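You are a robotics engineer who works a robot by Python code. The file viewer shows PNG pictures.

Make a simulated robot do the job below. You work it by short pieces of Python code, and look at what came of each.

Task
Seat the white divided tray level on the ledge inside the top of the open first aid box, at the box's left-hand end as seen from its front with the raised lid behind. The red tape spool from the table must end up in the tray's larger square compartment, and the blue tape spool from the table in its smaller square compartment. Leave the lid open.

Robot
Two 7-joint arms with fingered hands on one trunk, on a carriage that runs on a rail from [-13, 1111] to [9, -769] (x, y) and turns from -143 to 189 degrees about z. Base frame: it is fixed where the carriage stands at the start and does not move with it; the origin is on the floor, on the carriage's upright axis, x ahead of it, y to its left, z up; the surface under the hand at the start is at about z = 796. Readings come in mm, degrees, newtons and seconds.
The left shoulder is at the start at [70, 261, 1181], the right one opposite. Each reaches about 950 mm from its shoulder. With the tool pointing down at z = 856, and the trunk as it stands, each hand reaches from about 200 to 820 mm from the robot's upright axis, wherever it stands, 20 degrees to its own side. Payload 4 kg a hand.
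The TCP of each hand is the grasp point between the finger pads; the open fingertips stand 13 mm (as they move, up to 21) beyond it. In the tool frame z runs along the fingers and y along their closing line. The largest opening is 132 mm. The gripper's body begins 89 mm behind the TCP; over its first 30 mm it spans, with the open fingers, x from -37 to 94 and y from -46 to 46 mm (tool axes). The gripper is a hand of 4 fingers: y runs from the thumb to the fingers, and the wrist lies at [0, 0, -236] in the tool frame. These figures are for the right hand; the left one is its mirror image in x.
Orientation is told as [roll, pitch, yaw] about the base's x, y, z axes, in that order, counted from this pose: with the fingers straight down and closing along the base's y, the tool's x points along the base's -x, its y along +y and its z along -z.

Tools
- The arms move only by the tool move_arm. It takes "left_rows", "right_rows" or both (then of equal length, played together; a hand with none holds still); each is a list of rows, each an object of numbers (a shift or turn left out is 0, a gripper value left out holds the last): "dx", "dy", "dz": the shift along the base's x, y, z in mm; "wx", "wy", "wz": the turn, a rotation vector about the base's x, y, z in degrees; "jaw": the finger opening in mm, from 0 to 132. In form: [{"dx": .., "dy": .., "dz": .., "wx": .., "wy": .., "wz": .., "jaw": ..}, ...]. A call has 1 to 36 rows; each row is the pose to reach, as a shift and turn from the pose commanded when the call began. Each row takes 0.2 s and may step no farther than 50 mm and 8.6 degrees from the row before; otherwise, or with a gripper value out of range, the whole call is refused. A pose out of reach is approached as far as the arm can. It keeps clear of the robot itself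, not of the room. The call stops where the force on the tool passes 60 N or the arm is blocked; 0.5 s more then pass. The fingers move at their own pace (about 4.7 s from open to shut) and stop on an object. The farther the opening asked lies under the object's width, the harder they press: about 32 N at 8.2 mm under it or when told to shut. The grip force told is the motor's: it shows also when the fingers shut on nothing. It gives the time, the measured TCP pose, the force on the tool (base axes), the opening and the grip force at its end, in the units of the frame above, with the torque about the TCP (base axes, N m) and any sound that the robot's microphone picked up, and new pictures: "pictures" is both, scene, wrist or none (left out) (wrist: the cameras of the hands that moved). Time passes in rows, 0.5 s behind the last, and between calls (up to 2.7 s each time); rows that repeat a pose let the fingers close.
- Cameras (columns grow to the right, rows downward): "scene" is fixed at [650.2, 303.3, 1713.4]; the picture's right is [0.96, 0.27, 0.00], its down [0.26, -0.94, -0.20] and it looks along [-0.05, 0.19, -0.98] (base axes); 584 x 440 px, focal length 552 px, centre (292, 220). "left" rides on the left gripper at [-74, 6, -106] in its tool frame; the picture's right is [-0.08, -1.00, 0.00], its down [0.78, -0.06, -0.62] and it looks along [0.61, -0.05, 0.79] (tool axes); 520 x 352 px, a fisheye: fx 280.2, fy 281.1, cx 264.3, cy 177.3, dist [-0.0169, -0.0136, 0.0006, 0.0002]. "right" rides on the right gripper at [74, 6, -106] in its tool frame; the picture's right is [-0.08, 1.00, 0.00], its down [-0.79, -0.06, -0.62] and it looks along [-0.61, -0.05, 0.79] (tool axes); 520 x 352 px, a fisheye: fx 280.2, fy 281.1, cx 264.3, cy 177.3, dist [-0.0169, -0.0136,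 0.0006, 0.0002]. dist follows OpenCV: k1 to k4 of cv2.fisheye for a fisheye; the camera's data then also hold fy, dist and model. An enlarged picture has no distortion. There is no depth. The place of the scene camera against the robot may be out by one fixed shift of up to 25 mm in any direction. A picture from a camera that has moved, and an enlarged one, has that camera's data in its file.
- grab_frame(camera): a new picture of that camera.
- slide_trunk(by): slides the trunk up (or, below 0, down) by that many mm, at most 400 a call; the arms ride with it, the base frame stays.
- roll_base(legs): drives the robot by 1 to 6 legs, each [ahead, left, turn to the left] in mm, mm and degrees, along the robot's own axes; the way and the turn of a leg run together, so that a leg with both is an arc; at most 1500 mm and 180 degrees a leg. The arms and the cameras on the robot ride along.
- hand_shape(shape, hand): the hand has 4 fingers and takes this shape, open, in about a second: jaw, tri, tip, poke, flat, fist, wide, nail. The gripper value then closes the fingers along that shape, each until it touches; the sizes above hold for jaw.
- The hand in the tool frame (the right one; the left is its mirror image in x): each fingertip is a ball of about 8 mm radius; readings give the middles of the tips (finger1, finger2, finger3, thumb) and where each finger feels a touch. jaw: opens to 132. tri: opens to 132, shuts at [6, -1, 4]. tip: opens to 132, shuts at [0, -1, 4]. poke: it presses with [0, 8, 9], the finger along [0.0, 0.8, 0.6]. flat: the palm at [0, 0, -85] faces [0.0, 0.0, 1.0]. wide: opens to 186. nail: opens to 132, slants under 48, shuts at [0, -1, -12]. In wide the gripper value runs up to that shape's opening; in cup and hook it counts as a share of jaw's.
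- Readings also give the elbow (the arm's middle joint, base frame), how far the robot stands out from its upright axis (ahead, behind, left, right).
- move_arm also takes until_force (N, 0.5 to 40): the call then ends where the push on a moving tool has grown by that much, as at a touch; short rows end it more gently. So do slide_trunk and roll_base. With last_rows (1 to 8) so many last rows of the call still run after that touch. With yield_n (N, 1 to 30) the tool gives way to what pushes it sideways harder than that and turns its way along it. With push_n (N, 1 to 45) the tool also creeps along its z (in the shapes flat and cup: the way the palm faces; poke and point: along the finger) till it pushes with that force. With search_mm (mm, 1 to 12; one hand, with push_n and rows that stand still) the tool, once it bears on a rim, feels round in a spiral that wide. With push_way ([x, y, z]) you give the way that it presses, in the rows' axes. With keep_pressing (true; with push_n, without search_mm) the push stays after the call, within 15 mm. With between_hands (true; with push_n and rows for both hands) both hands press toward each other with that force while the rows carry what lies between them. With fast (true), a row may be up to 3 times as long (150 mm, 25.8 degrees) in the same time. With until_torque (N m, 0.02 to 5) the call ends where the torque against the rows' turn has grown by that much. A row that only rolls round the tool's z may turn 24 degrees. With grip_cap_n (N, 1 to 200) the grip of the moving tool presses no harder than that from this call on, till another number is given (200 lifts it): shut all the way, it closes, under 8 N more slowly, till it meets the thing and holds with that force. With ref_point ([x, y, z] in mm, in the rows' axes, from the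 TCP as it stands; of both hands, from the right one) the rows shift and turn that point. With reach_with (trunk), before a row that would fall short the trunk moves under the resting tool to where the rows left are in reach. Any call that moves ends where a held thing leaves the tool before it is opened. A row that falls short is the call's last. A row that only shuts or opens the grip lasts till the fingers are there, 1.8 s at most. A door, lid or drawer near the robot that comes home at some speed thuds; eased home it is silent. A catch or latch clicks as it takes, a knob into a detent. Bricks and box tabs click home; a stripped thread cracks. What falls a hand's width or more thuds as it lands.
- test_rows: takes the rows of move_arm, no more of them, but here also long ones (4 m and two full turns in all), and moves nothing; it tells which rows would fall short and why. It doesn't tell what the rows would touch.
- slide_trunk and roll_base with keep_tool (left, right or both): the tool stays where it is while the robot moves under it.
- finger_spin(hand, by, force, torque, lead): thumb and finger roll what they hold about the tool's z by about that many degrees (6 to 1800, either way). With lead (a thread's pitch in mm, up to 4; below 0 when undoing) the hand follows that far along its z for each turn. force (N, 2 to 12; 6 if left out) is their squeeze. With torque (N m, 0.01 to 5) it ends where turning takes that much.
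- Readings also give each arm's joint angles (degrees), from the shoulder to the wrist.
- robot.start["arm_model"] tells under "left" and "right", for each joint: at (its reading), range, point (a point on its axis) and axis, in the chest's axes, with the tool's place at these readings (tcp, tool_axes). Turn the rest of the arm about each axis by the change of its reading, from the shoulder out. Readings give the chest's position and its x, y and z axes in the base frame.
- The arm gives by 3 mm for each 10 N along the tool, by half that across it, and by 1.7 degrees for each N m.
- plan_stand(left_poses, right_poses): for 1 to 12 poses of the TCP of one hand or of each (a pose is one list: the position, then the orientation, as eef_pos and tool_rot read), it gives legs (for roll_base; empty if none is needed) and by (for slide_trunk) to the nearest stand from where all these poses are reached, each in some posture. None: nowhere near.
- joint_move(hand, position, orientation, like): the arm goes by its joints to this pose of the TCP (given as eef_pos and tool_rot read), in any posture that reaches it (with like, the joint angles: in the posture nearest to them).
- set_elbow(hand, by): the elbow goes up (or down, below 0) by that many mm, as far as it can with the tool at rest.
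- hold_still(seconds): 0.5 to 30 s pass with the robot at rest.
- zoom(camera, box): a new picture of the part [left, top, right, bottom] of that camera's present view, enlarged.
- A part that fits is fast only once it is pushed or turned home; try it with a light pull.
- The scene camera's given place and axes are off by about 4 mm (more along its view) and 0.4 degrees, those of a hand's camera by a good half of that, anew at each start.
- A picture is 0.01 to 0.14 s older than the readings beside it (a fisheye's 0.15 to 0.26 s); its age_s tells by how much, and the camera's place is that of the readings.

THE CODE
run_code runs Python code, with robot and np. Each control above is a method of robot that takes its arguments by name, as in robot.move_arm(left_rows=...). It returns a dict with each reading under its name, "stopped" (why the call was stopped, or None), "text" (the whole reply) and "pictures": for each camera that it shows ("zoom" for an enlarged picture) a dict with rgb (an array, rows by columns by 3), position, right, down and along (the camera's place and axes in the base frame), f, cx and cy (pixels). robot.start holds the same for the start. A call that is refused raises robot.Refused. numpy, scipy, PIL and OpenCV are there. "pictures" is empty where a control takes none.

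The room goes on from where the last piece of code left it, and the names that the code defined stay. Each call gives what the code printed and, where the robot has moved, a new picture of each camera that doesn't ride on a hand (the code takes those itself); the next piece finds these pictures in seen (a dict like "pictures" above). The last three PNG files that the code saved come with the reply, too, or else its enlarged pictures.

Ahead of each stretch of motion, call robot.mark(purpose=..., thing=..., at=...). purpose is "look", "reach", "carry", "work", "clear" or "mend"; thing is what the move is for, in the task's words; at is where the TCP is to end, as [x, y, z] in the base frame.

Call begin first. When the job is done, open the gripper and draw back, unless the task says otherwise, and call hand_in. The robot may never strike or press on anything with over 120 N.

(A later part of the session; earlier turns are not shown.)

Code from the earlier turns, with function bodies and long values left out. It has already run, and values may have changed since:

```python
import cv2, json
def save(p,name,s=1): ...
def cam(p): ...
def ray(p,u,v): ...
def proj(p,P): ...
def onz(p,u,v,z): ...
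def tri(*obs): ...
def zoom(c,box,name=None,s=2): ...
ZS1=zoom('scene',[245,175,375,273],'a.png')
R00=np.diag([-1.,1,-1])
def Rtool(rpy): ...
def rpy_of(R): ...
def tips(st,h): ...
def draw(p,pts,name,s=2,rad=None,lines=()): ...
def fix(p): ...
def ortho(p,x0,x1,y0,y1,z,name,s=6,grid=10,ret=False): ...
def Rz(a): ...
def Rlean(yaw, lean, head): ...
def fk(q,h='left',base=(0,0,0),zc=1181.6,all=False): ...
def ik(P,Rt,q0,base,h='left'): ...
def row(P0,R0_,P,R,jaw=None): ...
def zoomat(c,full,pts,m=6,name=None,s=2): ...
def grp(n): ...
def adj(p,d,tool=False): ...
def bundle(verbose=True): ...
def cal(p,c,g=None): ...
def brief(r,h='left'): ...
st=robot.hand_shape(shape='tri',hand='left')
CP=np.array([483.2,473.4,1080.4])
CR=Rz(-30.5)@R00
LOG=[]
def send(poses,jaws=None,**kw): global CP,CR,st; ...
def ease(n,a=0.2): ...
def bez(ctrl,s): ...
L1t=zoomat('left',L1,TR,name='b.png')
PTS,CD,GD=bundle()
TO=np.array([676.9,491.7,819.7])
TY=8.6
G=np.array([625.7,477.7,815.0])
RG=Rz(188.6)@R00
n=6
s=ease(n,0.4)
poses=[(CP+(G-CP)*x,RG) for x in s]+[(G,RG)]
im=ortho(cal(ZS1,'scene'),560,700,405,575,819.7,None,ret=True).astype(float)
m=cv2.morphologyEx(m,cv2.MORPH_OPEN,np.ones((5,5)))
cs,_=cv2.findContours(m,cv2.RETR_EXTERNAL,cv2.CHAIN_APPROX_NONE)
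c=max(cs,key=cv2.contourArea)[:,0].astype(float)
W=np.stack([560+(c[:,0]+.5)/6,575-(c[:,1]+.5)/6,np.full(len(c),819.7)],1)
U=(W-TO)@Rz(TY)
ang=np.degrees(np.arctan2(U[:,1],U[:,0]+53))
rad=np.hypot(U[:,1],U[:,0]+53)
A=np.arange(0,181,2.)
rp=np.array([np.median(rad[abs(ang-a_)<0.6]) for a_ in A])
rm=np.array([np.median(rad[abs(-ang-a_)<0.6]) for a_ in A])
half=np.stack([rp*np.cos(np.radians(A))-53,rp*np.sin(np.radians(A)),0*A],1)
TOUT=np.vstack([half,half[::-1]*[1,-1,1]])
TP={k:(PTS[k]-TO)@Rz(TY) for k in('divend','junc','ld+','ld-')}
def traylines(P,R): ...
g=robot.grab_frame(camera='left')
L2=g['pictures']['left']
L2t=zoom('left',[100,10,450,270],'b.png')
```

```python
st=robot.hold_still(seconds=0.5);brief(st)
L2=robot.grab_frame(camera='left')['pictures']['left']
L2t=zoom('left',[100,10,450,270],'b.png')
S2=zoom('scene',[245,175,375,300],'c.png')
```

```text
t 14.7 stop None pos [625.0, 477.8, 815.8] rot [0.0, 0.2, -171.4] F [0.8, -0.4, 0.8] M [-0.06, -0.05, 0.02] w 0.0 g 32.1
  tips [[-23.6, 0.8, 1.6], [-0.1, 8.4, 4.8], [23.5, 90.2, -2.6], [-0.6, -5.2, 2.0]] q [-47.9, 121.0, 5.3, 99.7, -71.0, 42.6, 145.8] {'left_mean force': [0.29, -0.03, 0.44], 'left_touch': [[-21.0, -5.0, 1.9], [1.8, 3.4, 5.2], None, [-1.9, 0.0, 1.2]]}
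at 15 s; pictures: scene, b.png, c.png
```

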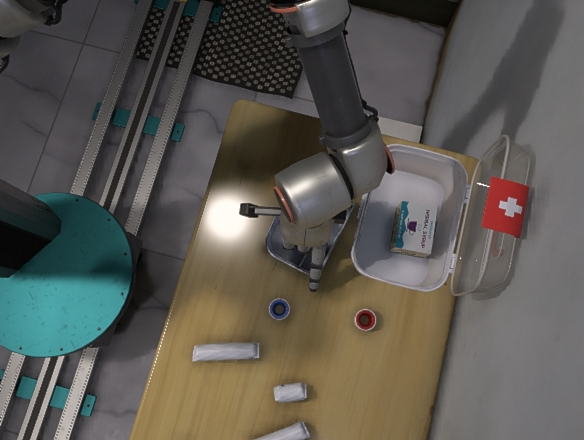

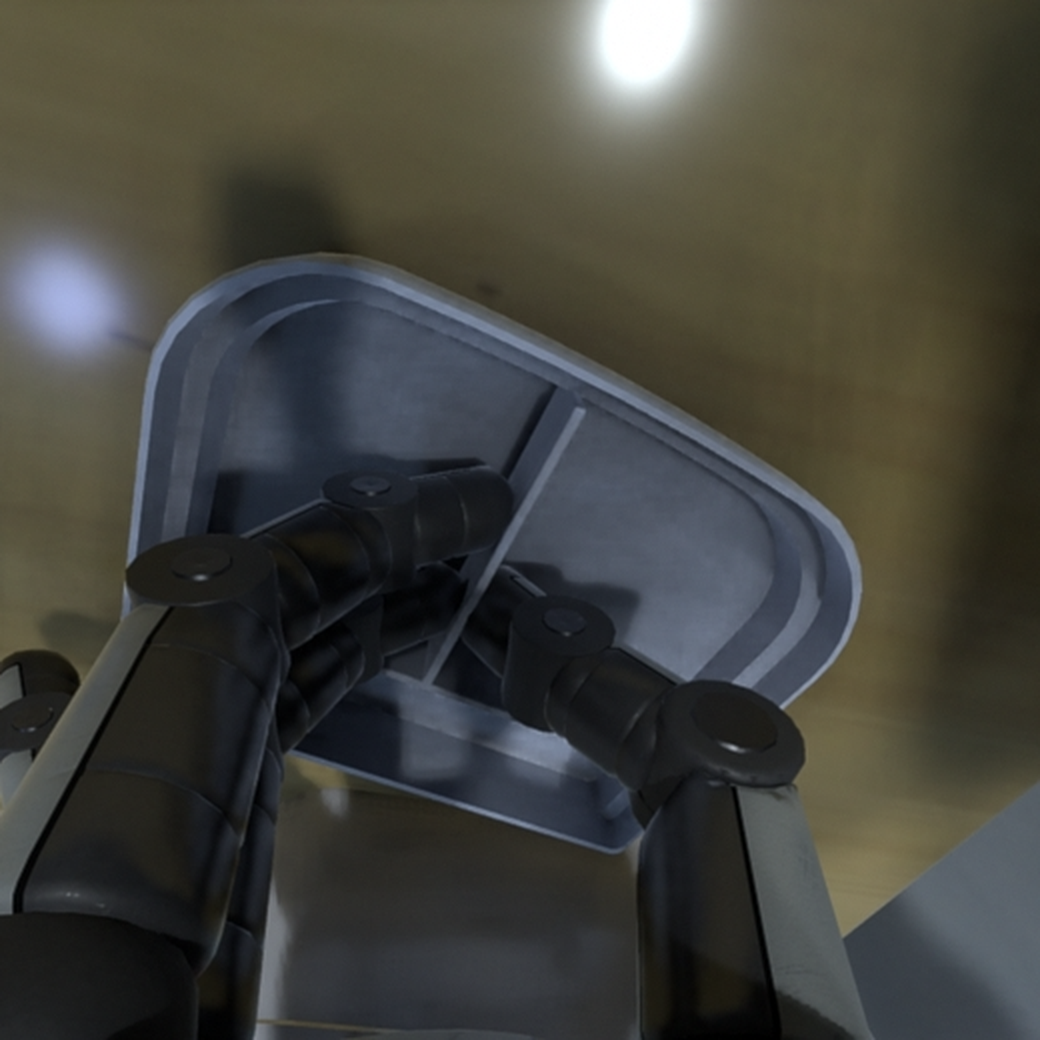

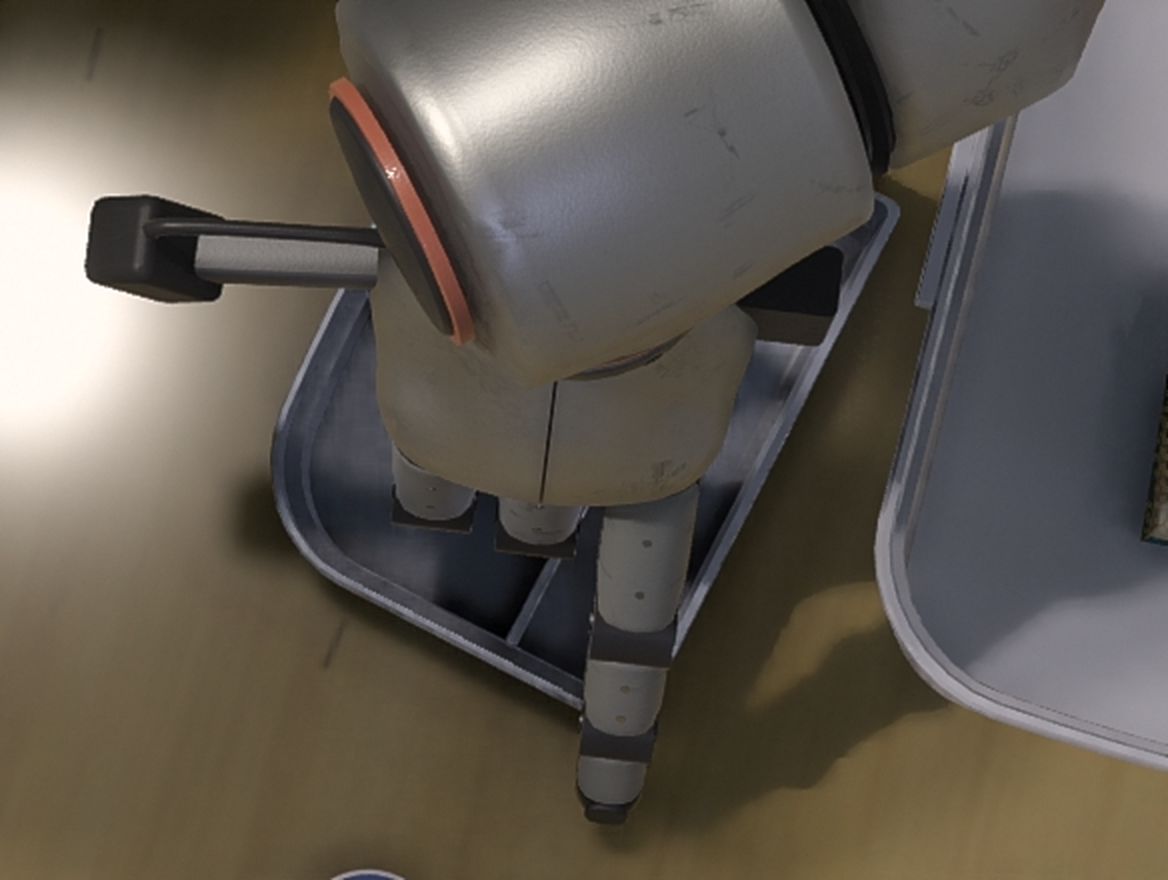

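```python
robot.mark(purpose='mend',thing='white divided tray',at=G.tolist())
send([(G,RG)]*3,jaws=[0,0,0],grip_cap_n=10)
L2=robot.grab_frame(camera='left')['pictures']['left']
L2t=zoom('left',[100,10,450,270],'b.png')
S2=zoom('scene',[245,175,375,300],'c.png')
```

```text
t 15.8 stop None pos [624.8, 477.8, 816.0] rot [0.1, 0.2, -171.4] F [0.8, 0.2, 0.7] M [-0.05, 0.0, -0.01] w 0.0 g 10.0
  tips [[-23.1, 3.3, 4.2], [-0.1, 8.4, 4.8], [23.3, 84.1, 1.1], [0.2, -7.4, 3.0]] q [-47.8, 120.8, 5.2, 99.8, -71.0, 42.6, 145.7] {'left_mean force': [-0.07, 0.07, 0.84], 'left_touch': [[-20.6, -3.0, 4.4], [1.4, 3.3, 5.1], [24.7, 74.1, -5.8], [-1.8, -1.0, 2.8]], "left joints allow a turn about the tool's z of": [320.0, -70.0]}
  cmd [625.7 477.7 815. ] [   0.     0.  -171.4]
at 16 s; pictures: scene, b.png, c.png
```

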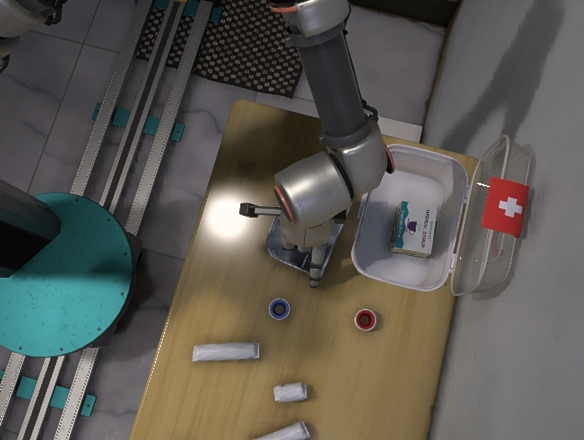

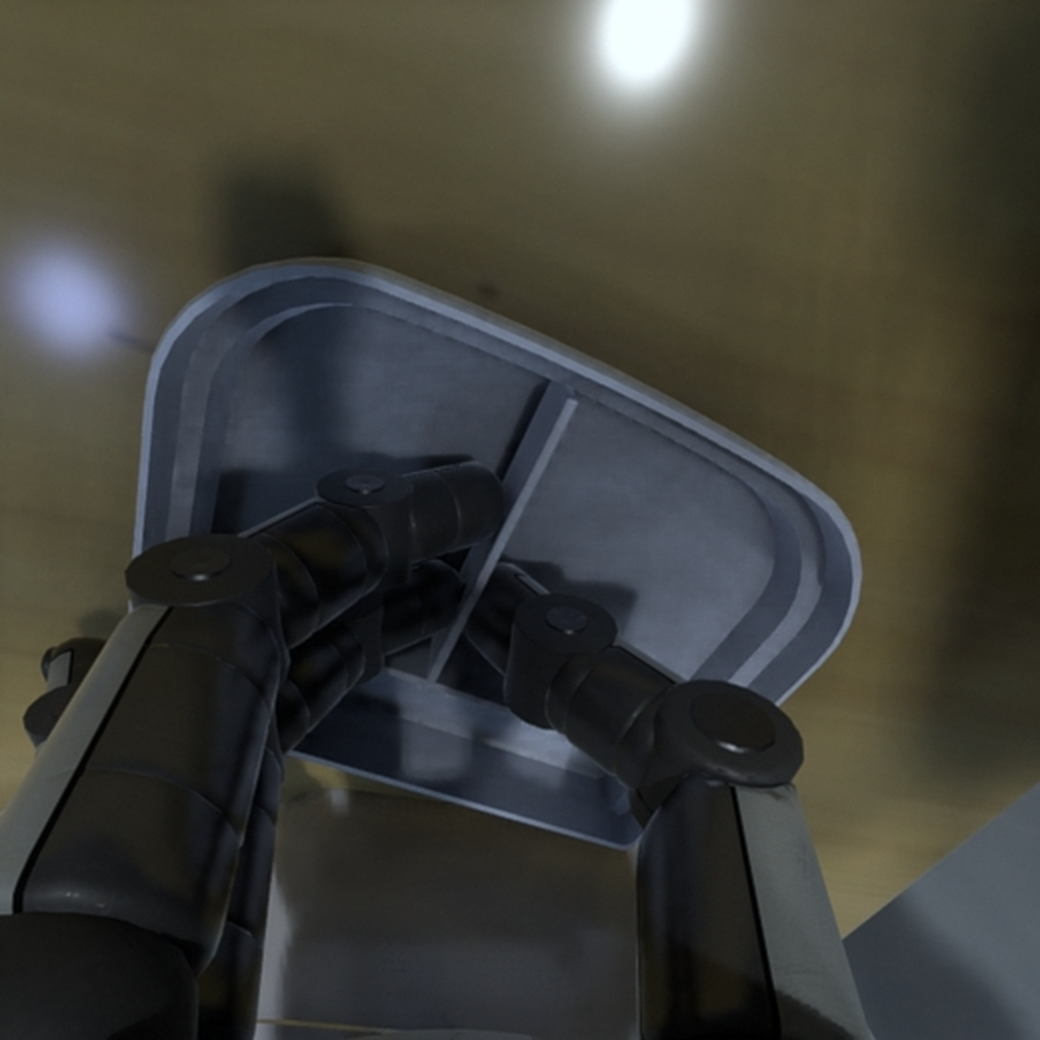

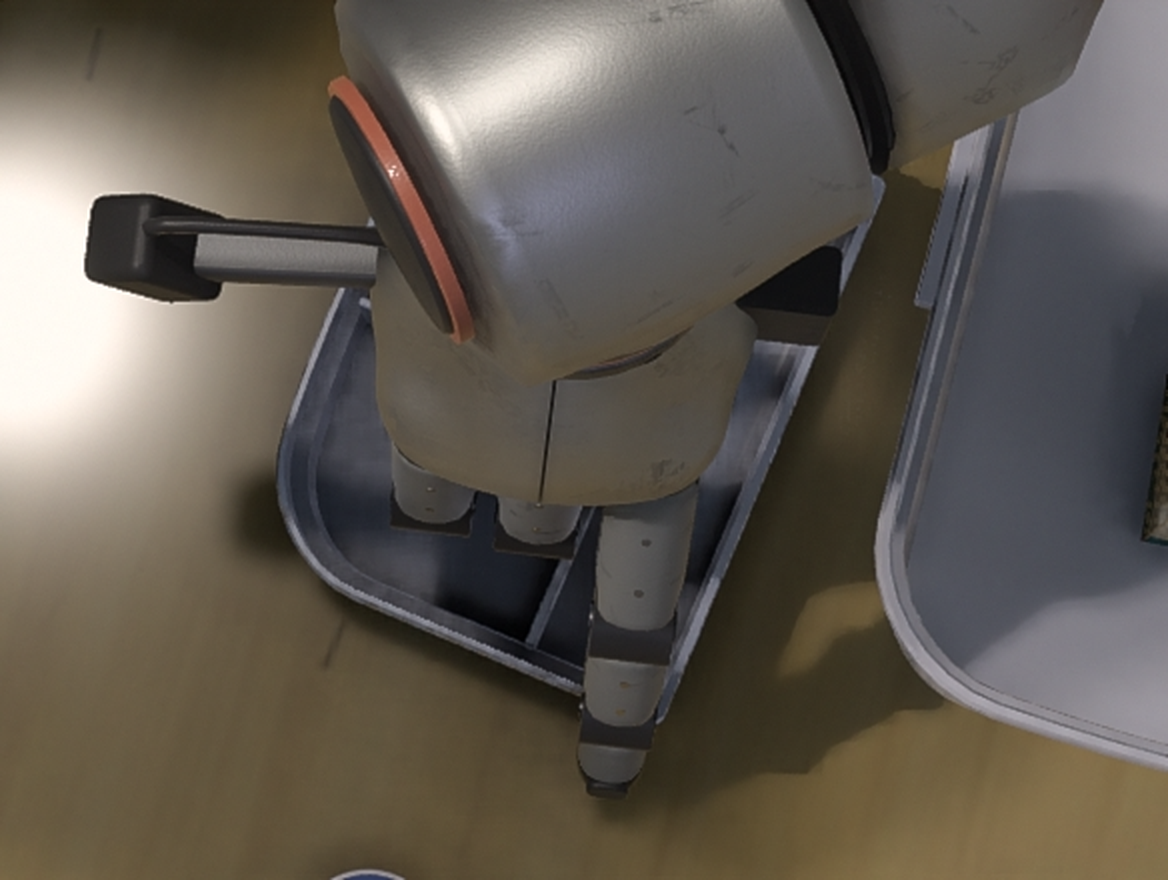

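```python
robot.mark(purpose='mend',thing='white divided tray',at=[G[0],G[1],847.])
poses=[(G,RG)]+[(G+[0,0,32*x],RG) for x in ease(3,0.4)]
send(poses,jaws=[16,20,26,32])
st=robot.hand_shape(shape='jaw',hand='left');brief(st)
L3=robot.grab_frame(camera='left')['pictures']['left']
L3t=zoom('left',[120,10,420,250],'b.png')
S3=zoom('scene',[245,175,375,300],'c.png')
ortho(cal(L3t,'left'),555,705,400,570,819.7,'a.png')
```

```text
t 18.1 stop None pos [627.0, 478.0, 848.4] rot [0.0, 0.2, -171.3] F [-0.3, 0.5, 1.2] M [-0.02, 0.0, -0.01] w 31.5 g 0.0
  tips [[-24.0, 24.3, 4.5], [0.0, 24.2, 4.5], [22.6, 101.8, -10.4], [0.4, -25.3, 3.8]] q [-41.0, 120.3, 2.9, 101.6, -70.4, 46.5, 145.2] {"left joints allow a turn about the tool's z of": [320.0, -70.0]}
  cmd [625.7 477.7 847. ] [   0.     0.  -171.4]
t 19.0 stop None pos [627.1, 477.9, 848.3] rot [0.0, 0.2, -171.3] F [-0.5, -0.6, -1.1] M [0.02, 0.0, 0.0] w 131.9 g 0.1
  tips [[-23.4, 71.7, 5.7], [0.9, 71.9, 6.7], [23.1, 74.7, 5.1], [0.5, -71.6, 5.3]] q [-41.1, 120.3, 2.9, 101.6, -70.3, 46.6, 145.2] {}
at 19 s; pictures: scene, b.png, c.png, a.png
```

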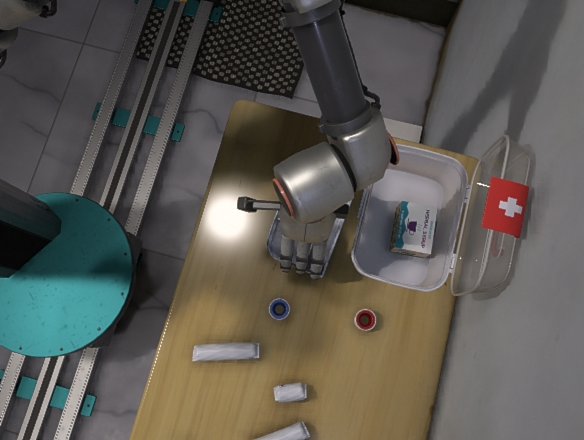

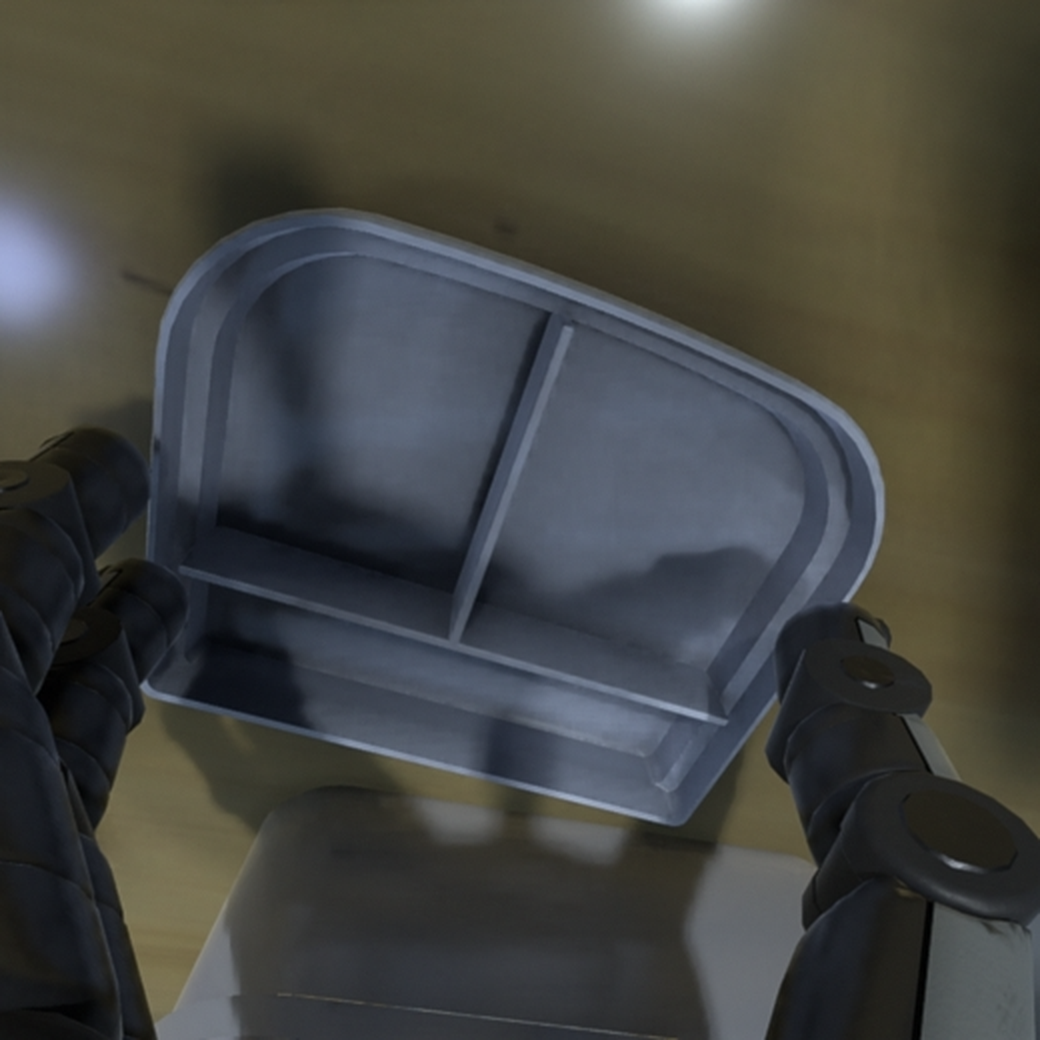

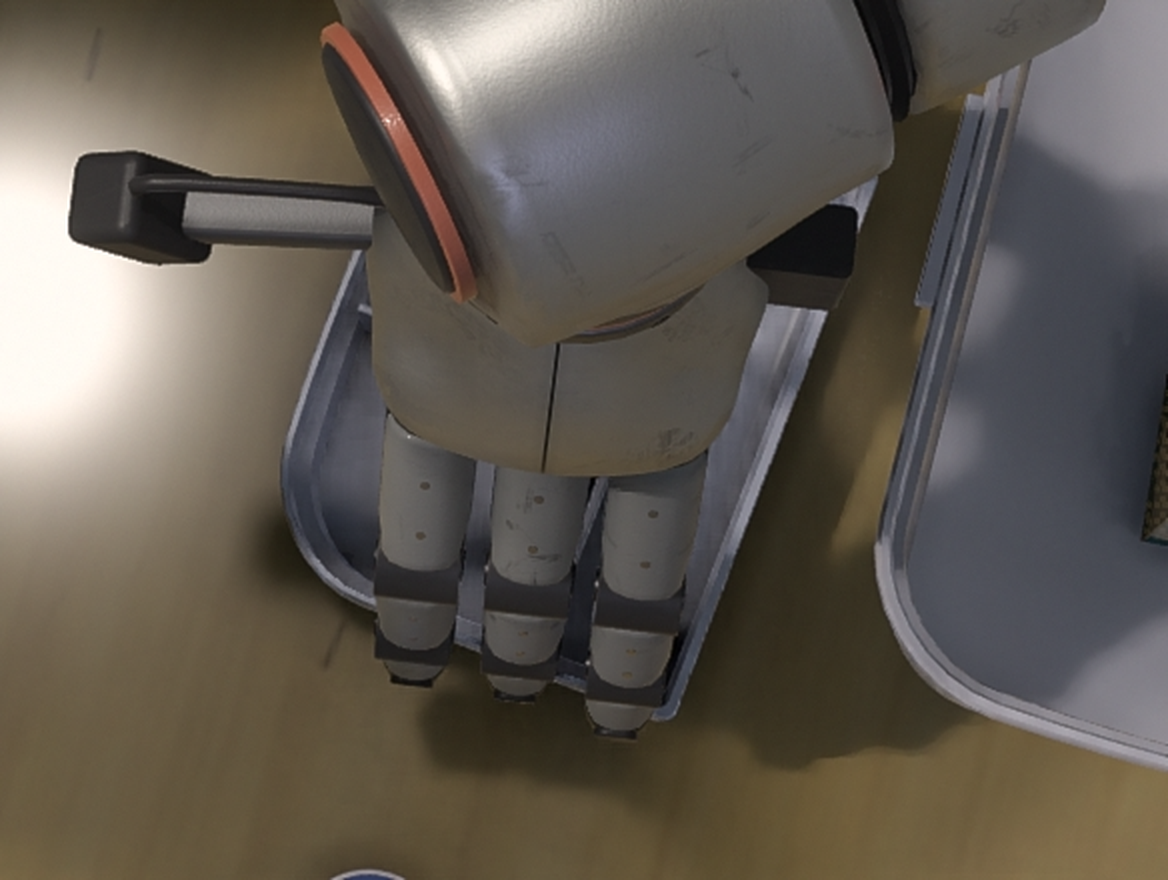

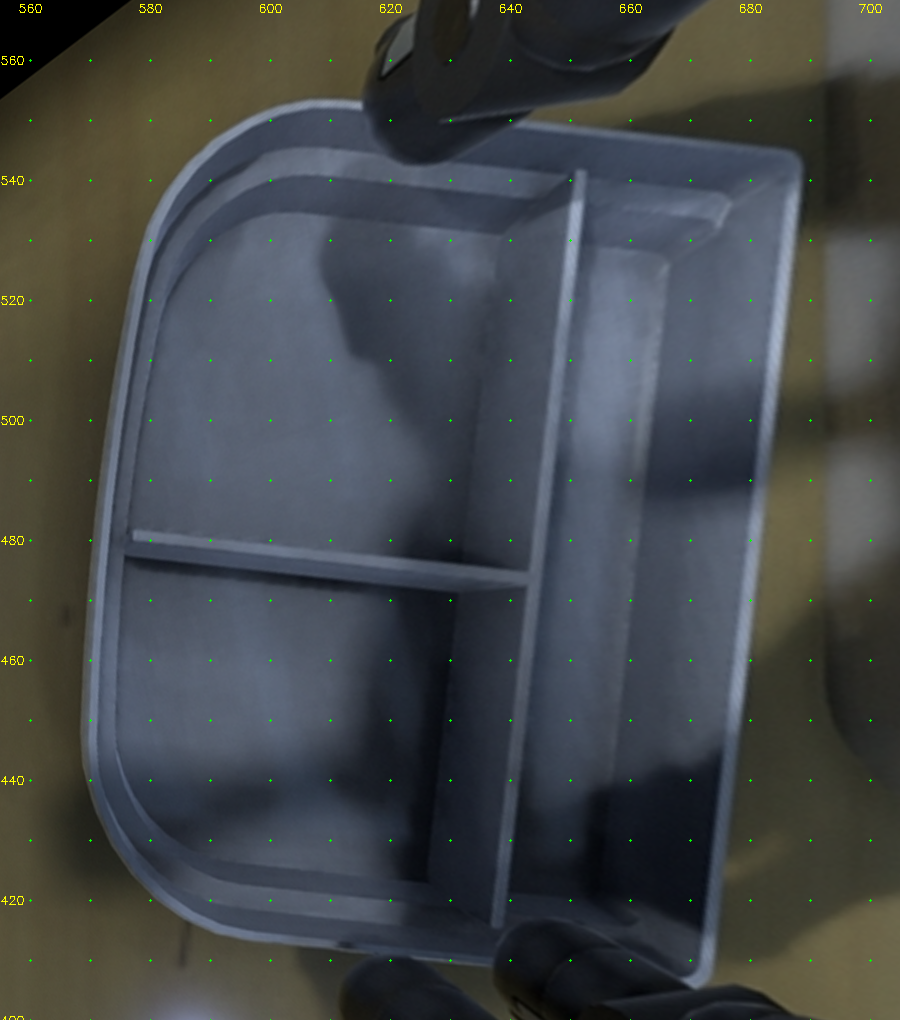

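```python
p=cal(L3t,'left')
print(onz(p,145/2,283/2,796.6)-PTS['knot1'],onz(p,505/2,228/2,796.6)-PTS['knot2'])
print('cam from cmd',CP+CR@np.array([-74,6,-106]),'given',L3t['position'])
print('L1 cam from cmd',LOG[0][0]+LOG[0][1]@np.array([-74,6,-106]),'given',L1t['position'])
print('L2 cam from cmd',LOG[2][0]+LOG[2][1]@np.array([-74,6,-106]),'given',L2t['position'])
TP={'divend':np.array([-101.5,-5.1,-1.0]),'junc':np.array([-34.8,-5.1,-1.]),'ld+':np.array([-34.8,63,-1.]),'ld-':np.array([-34.8,-63,-1.])}
TY=-6.3;TO=np.array([644.4,473.6,818.7])-Rz(TY)@TP['junc'];print(TO)
draw(p,[],'a.png',lines=traylines(TO,Rz(TY)))
draw(cal(S3,'scene'),[],'b.png',lines=traylines(TO,Rz(TY)))
```

```text
[-1.38 -0.89 -0.09] [-0.54  2.12 -0.05]
cam from cmd [553.43 460.7  953.  ] given [553.2 461.6 955.2]
L1 cam from cmd [552.71 461.76 968.  ] given [552.2 460.7 969.6]
L2 cam from cmd [553.43 460.7  921.  ] given [553.4 462.1 921.8]
[679.55 474.85 819.7 ]
at 19 s; pictures: a.png, b.png
```

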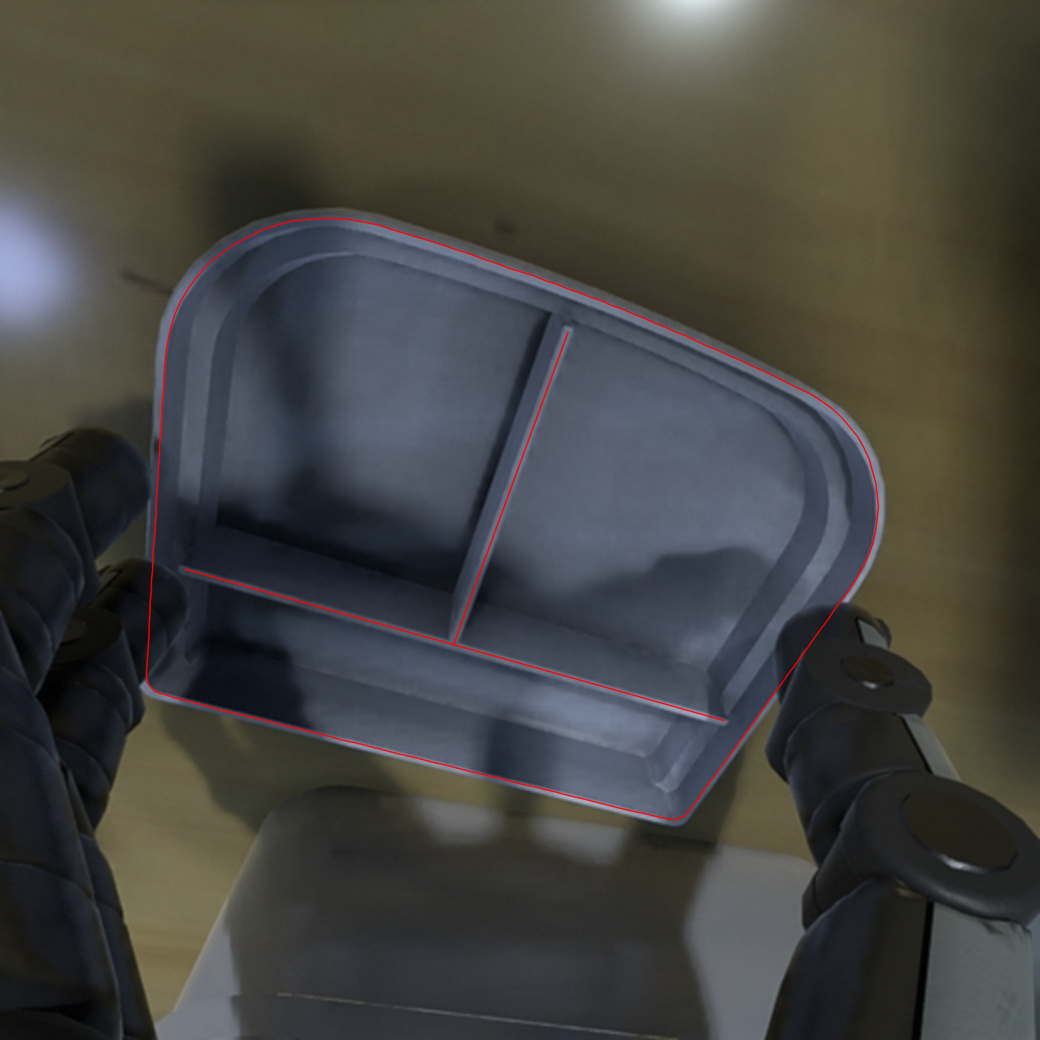

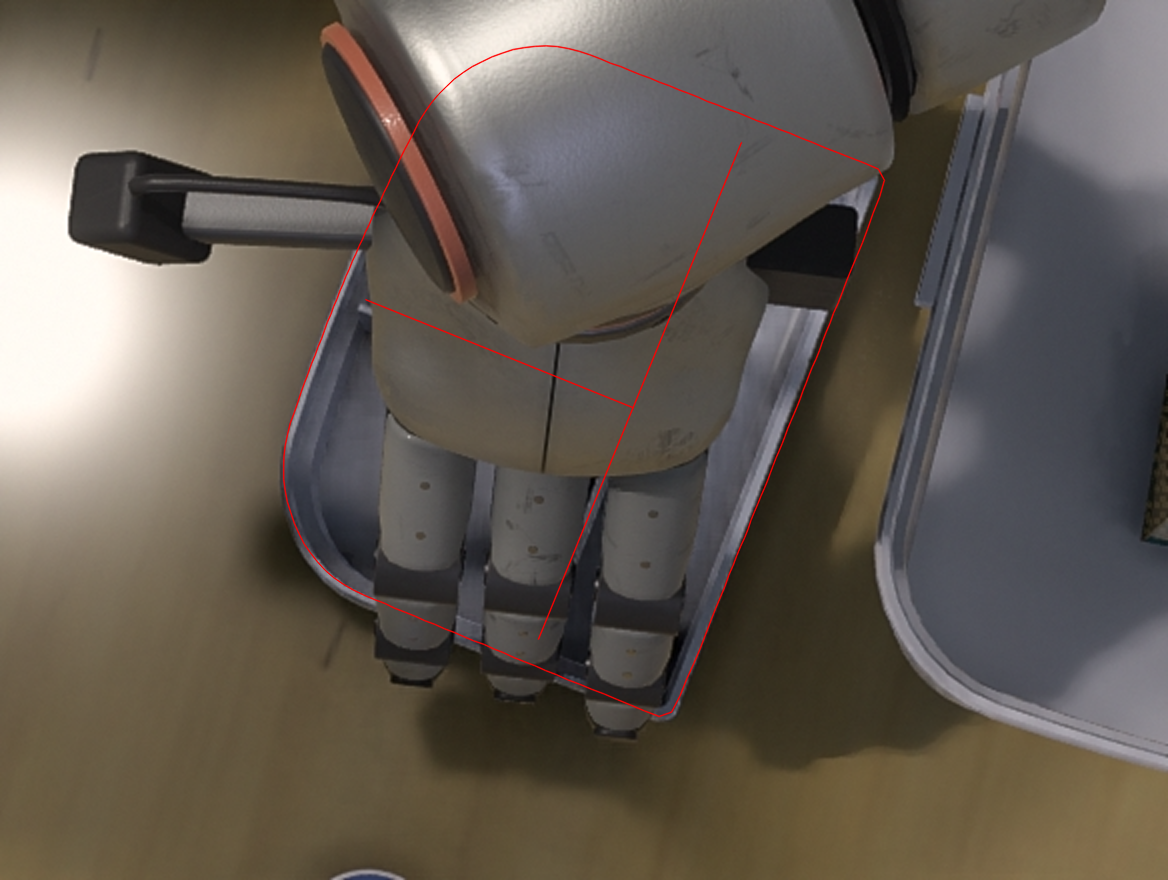

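```python
TO=np.array([678.9,474.2,819.7])
G=TO+Rz(TY)@np.array([-69,-5.6,0]);G[2]=815.5;RG=Rz(180+TY)@R00
robot.mark(purpose='reach',thing='white divided tray',at=G.tolist())
n=18;s=ease(n,0.3);H=np.array([G[0],G[1],836.])
poses=[(np.r_[CP[:2]+(H-CP)[:2]*x,847-11*max(0,(i-11)/6)],Rz(188.6+(180+TY-188.6)*x)@R00) for i,x in enumerate(s)]
send(poses,jaws=[20]*n,grip_cap_n=14)
L4=robot.grab_frame(camera='left')['pictures']['left']
L4t=zoom('left',[120,10,420,250],'b.png')
draw(cal(L4t,'left'),[],'b.png',lines=traylines(TO,Rz(TY)))
print((tips(st,'left')-TO)@Rz(TY))
draw(cal(L4t,'left'),tips(st,'left'),'a.png',rad=8)
```

```text
t 23.0 stop None pos [610.3, 476.6, 835.0] rot [0.0, 0.2, 173.9] F [0.2, 0.9, 0.9] M [0.02, -0.02, 0.0] w 21.6 g 0.0
  tips [[-22.6, 18.1, 4.6], [-0.5, 17.3, 4.6], [23.2, 18.5, 4.7], [0.3, -20.0, 3.6]] q [-42.1, 118.9, 4.2, 104.0, -74.5, 46.3, 134.5] {"left joints allow a turn about the tool's z of": [310.0, -80.0]}
  cmd [609.7  476.21 836.  ] [  0.    0.  173.7]
[[-90.97 -23.32  10.62]
 [-68.87 -22.44  10.7 ]
 [-45.17 -23.56  10.68]
 [-68.21  14.86  11.7 ]]
at 23 s; pictures: scene, b.png, a.png
```

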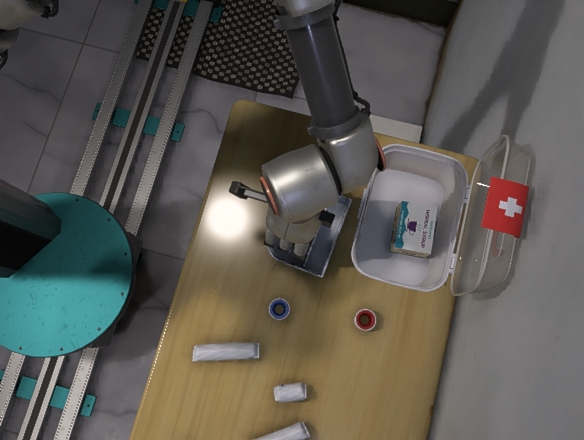

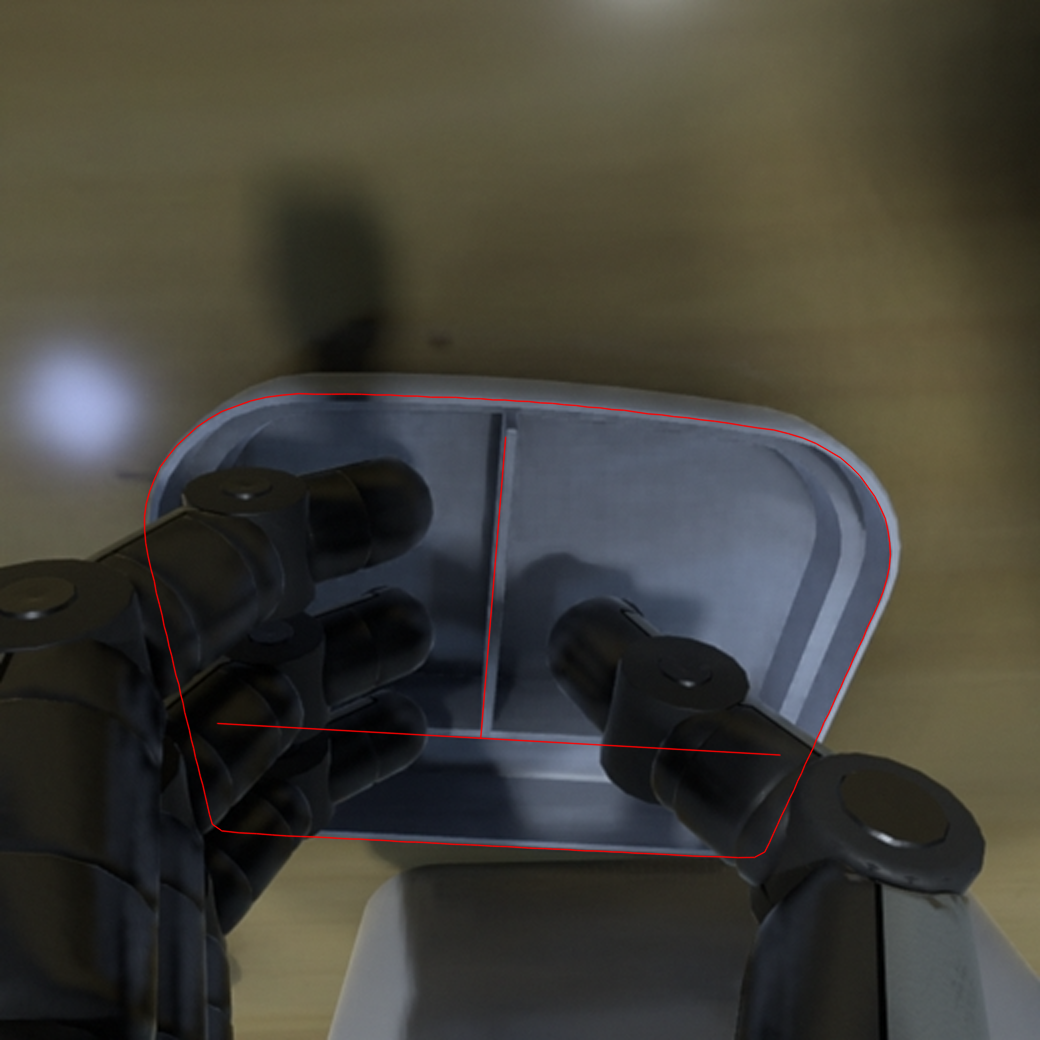

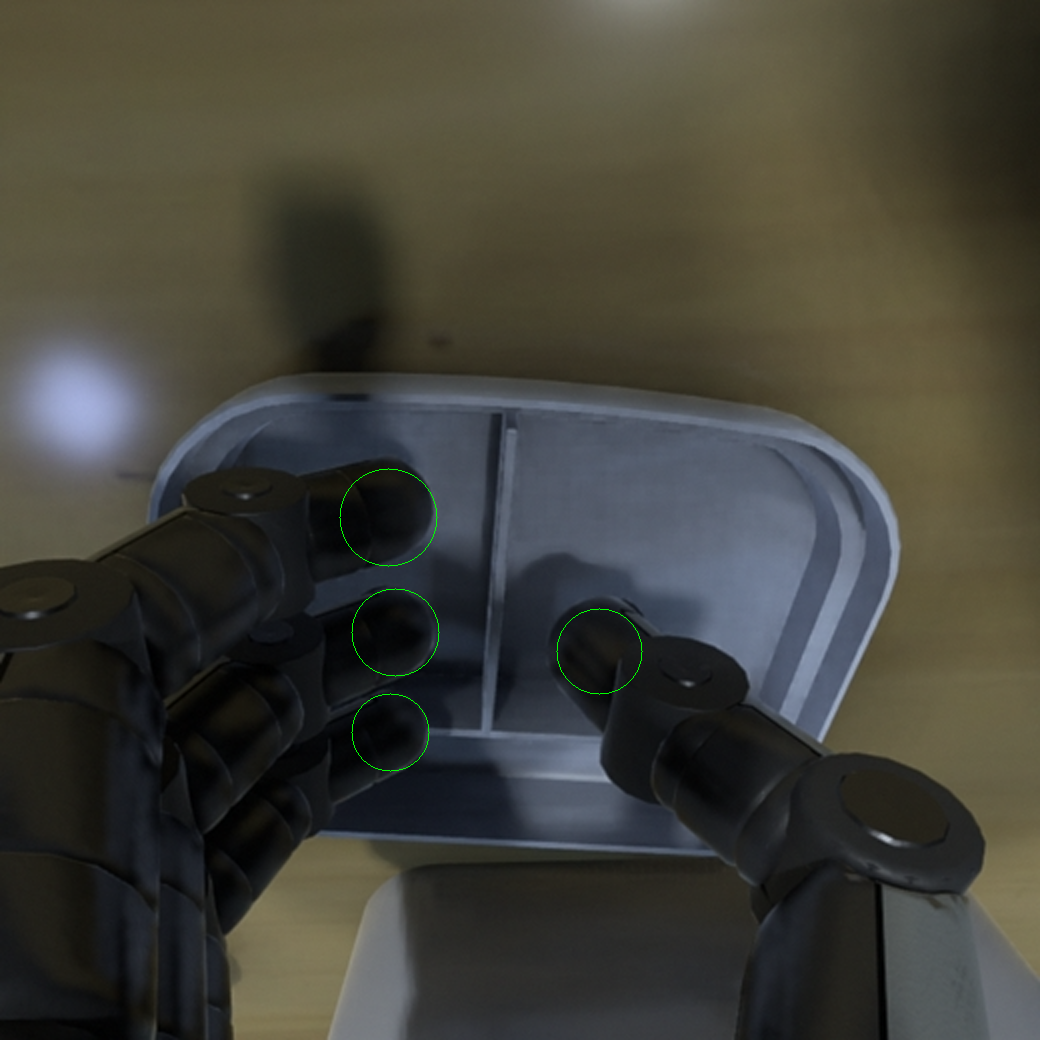

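```python
G=G+np.array([0.2,0.5,0])
robot.mark(purpose='reach',thing='white divided tray',at=G.tolist())
poses=[(CP+(G-CP)*x,RG) for x in np.linspace(0,1,5)[1:]]
send(poses,jaws=[17,14,14,14],until_force=5)
if not st['stopped']:
    send([(G,RG)]*3,jaws=[0,0,0],grip_cap_n=14)
L5=robot.grab_frame(camera='left')['pictures']['left']
L5t=zoom('left',[100,10,450,280])
draw(cal(L5t,'left'),[],'b.png',lines=traylines(TO,Rz(TY)))
S5=zoom('scene',[245,175,375,300]);draw(cal(S5,'scene'),[],'a.png',lines=traylines(TO,Rz(TY)))
```

```text
t 24.2 stop None pos [610.8, 476.8, 814.6] rot [0.0, 0.3, 173.9] F [0.2, 0.0, 0.1] M [0.02, 0.01, 0.01] w 13.3 g 0.1
  tips [[-23.5, 14.7, 5.3], [-0.7, 13.8, 4.8], [23.1, 13.8, 4.7], [0.5, -14.1, 2.1]] q [-46.6, 119.5, 5.4, 102.7, -74.9, 43.4, 134.8] {"left joints allow a turn about the tool's z of": [310.0, -80.0]}
  cmd [609.9  476.71 815.5 ] [  0.    0.  173.7]
t 25.6 stop None pos [611.0, 476.5, 814.2] rot [0.0, 0.3, 173.9] F [-0.5, 0.7, 0.3] M [-0.02, -0.01, -0.01] w 0.0 g 13.9
  tips [[-22.8, 6.8, 5.3], [-0.4, 7.0, 5.0], [24.1, 6.2, 4.6], [0.3, -8.9, 2.8]] q [-46.8, 119.5, 5.5, 102.7, -74.8, 43.3, 134.8] {'left_mean force': [-0.21, 0.02, 0.04], 'left_touch': [[-22.9, 0.9, 5.3], [1.3, 0.0, 4.7], [23.1, -0.3, 4.5], [-0.4, -2.0, 3.3]], "left joints allow a turn about the tool's z of": [310.0, -80.0]}
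  cmd [609.9  476.71 815.5 ] [  0.    0.  173.7]
at 26 s; pictures: scene, b.png, a.png
```

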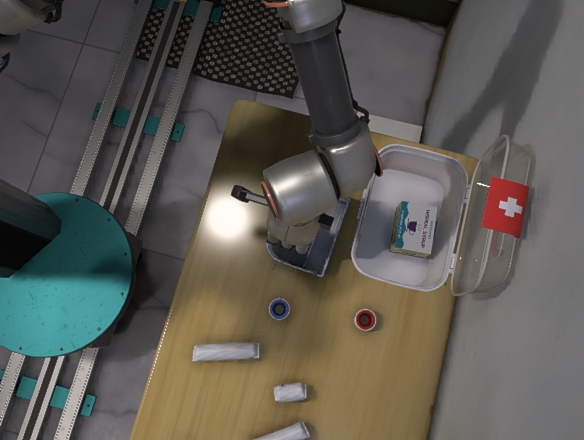

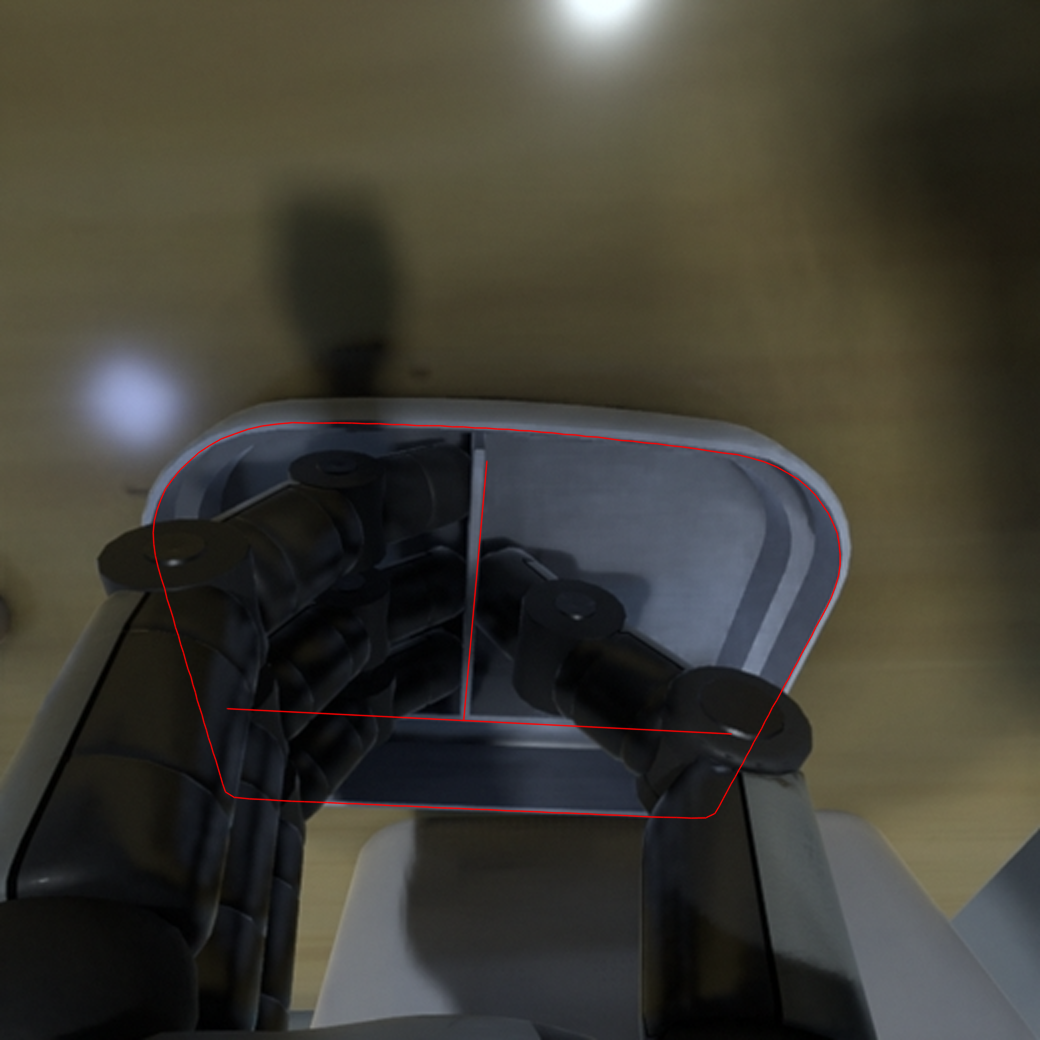

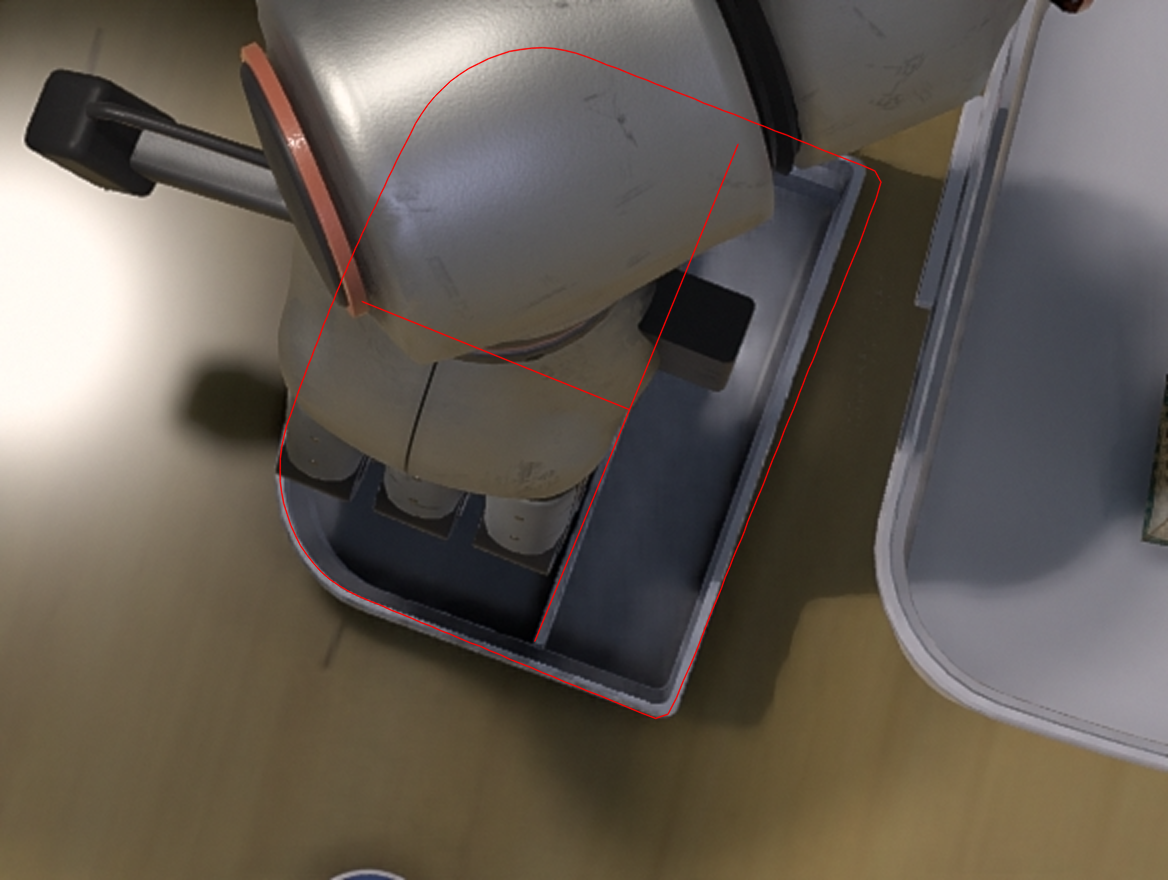

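```python
from scipy.ndimage import gaussian_filter1d
def smoothpath(way,n,r=18,a=0.25):
    # way: rows of [x,y,z,extra...]; rounded corners, eased speed
    w=np.array(way,float);L=np.r_[0,np.cumsum(np.linalg.norm(np.diff(w[:,:3],axis=0),axis=1))]
    m=int(L[-1])+1;t=np.linspace(0,L[-1],m);Q=np.stack([np.interp(t,L,w[:,j]) for j in range(w.shape[1])],1)
    E=np.vstack([2*Q[0]-Q[:0:-1],Q,2*Q[-1]-Q[-2::-1]]);Q=gaussian_filter1d(E,r,axis=0,truncate=3)[m-1:2*m-1]
    s=ease(n,a)*L[-1]
    return np.stack([np.interp(s,t,Q[:,j]) for j in range(w.shape[1])],1)
Q=smoothpath([[*CP,173.7],[CP[0]-4,CP[1],945,173.7],[745,575,950,98],[767.5,589.5,924,90]],22,r=12,a=0.15)
print(Q,np.diff(Q[:,3]).min())
robot.mark(purpose='carry',thing='white divided tray',at=[767.5,589.5,878.])
send([(q[:3],Rz(q[3])@R00) for q in Q])
L6=robot.grab_frame(camera='left')['pictures']['left'];save(L6,'a.png',2)
L6t=zoom('left',[90,10,460,290],'b.png')
S6=zoom('scene',[335,135,490,300],'c.png')
```

```text
[[609.74 476.71 820.68 173.7 ]
 [609.42 476.71 831.06 173.7 ]
 [608.94 476.71 846.65 173.7 ]
 [608.41 476.71 863.83 173.7 ]
 [607.88 476.71 881.   173.7 ]
 [607.35 476.71 898.18 173.7 ]
 [606.83 476.71 915.34 173.69]
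 [607.05 477.22 931.66 173.3 ]
 [612.09 481.02 942.45 170.38]
 [623.89 489.42 945.5  163.91]
 [637.8  499.25 946.15 156.34]
 [651.83 509.16 946.65 148.71]
 [665.86 519.07 947.16 141.07]
 [679.88 528.98 947.66 133.44]
 [693.91 538.9  948.16 125.8 ]
 [707.94 548.81 948.67 118.17]
 [721.96 558.72 949.15 110.54]
 [735.75 568.42 948.85 103.16]
 [748.22 576.96 944.05  97.21]
 [758.08 583.42 934.74  93.37]
 [764.37 587.49 927.61  91.11]
 [767.5  589.5  924.    90.  ]] -7.63411250463173
t 30.5 stop None pos [768.6, 589.1, 924.0] rot [0.1, 0.1, 89.9] F [-0.5, -0.1, -0.4] M [0.05, -0.02, 0.04] w 0.0 g 13.6
  tips [[-22.8, 6.8, 5.3], [0.1, 6.2, 4.8], [24.1, 6.2, 4.6], [0.3, -8.9, 2.8]] q [-45.6, 113.5, 15.2, 67.6, -60.4, 68.1, 14.6] {'left_touch': [[-22.5, 1.0, 3.9], [0.8, -0.1, 4.2], [23.4, -0.1, 6.0], [0.1, -2.6, 3.9]], "left joints allow a turn about the tool's z of": [190.0, -190.0]}
  cmd [767.5 589.5 924. ] [ 0.  0. 90.]
at 30 s; pictures: scene, a.png, b.png, c.png
```

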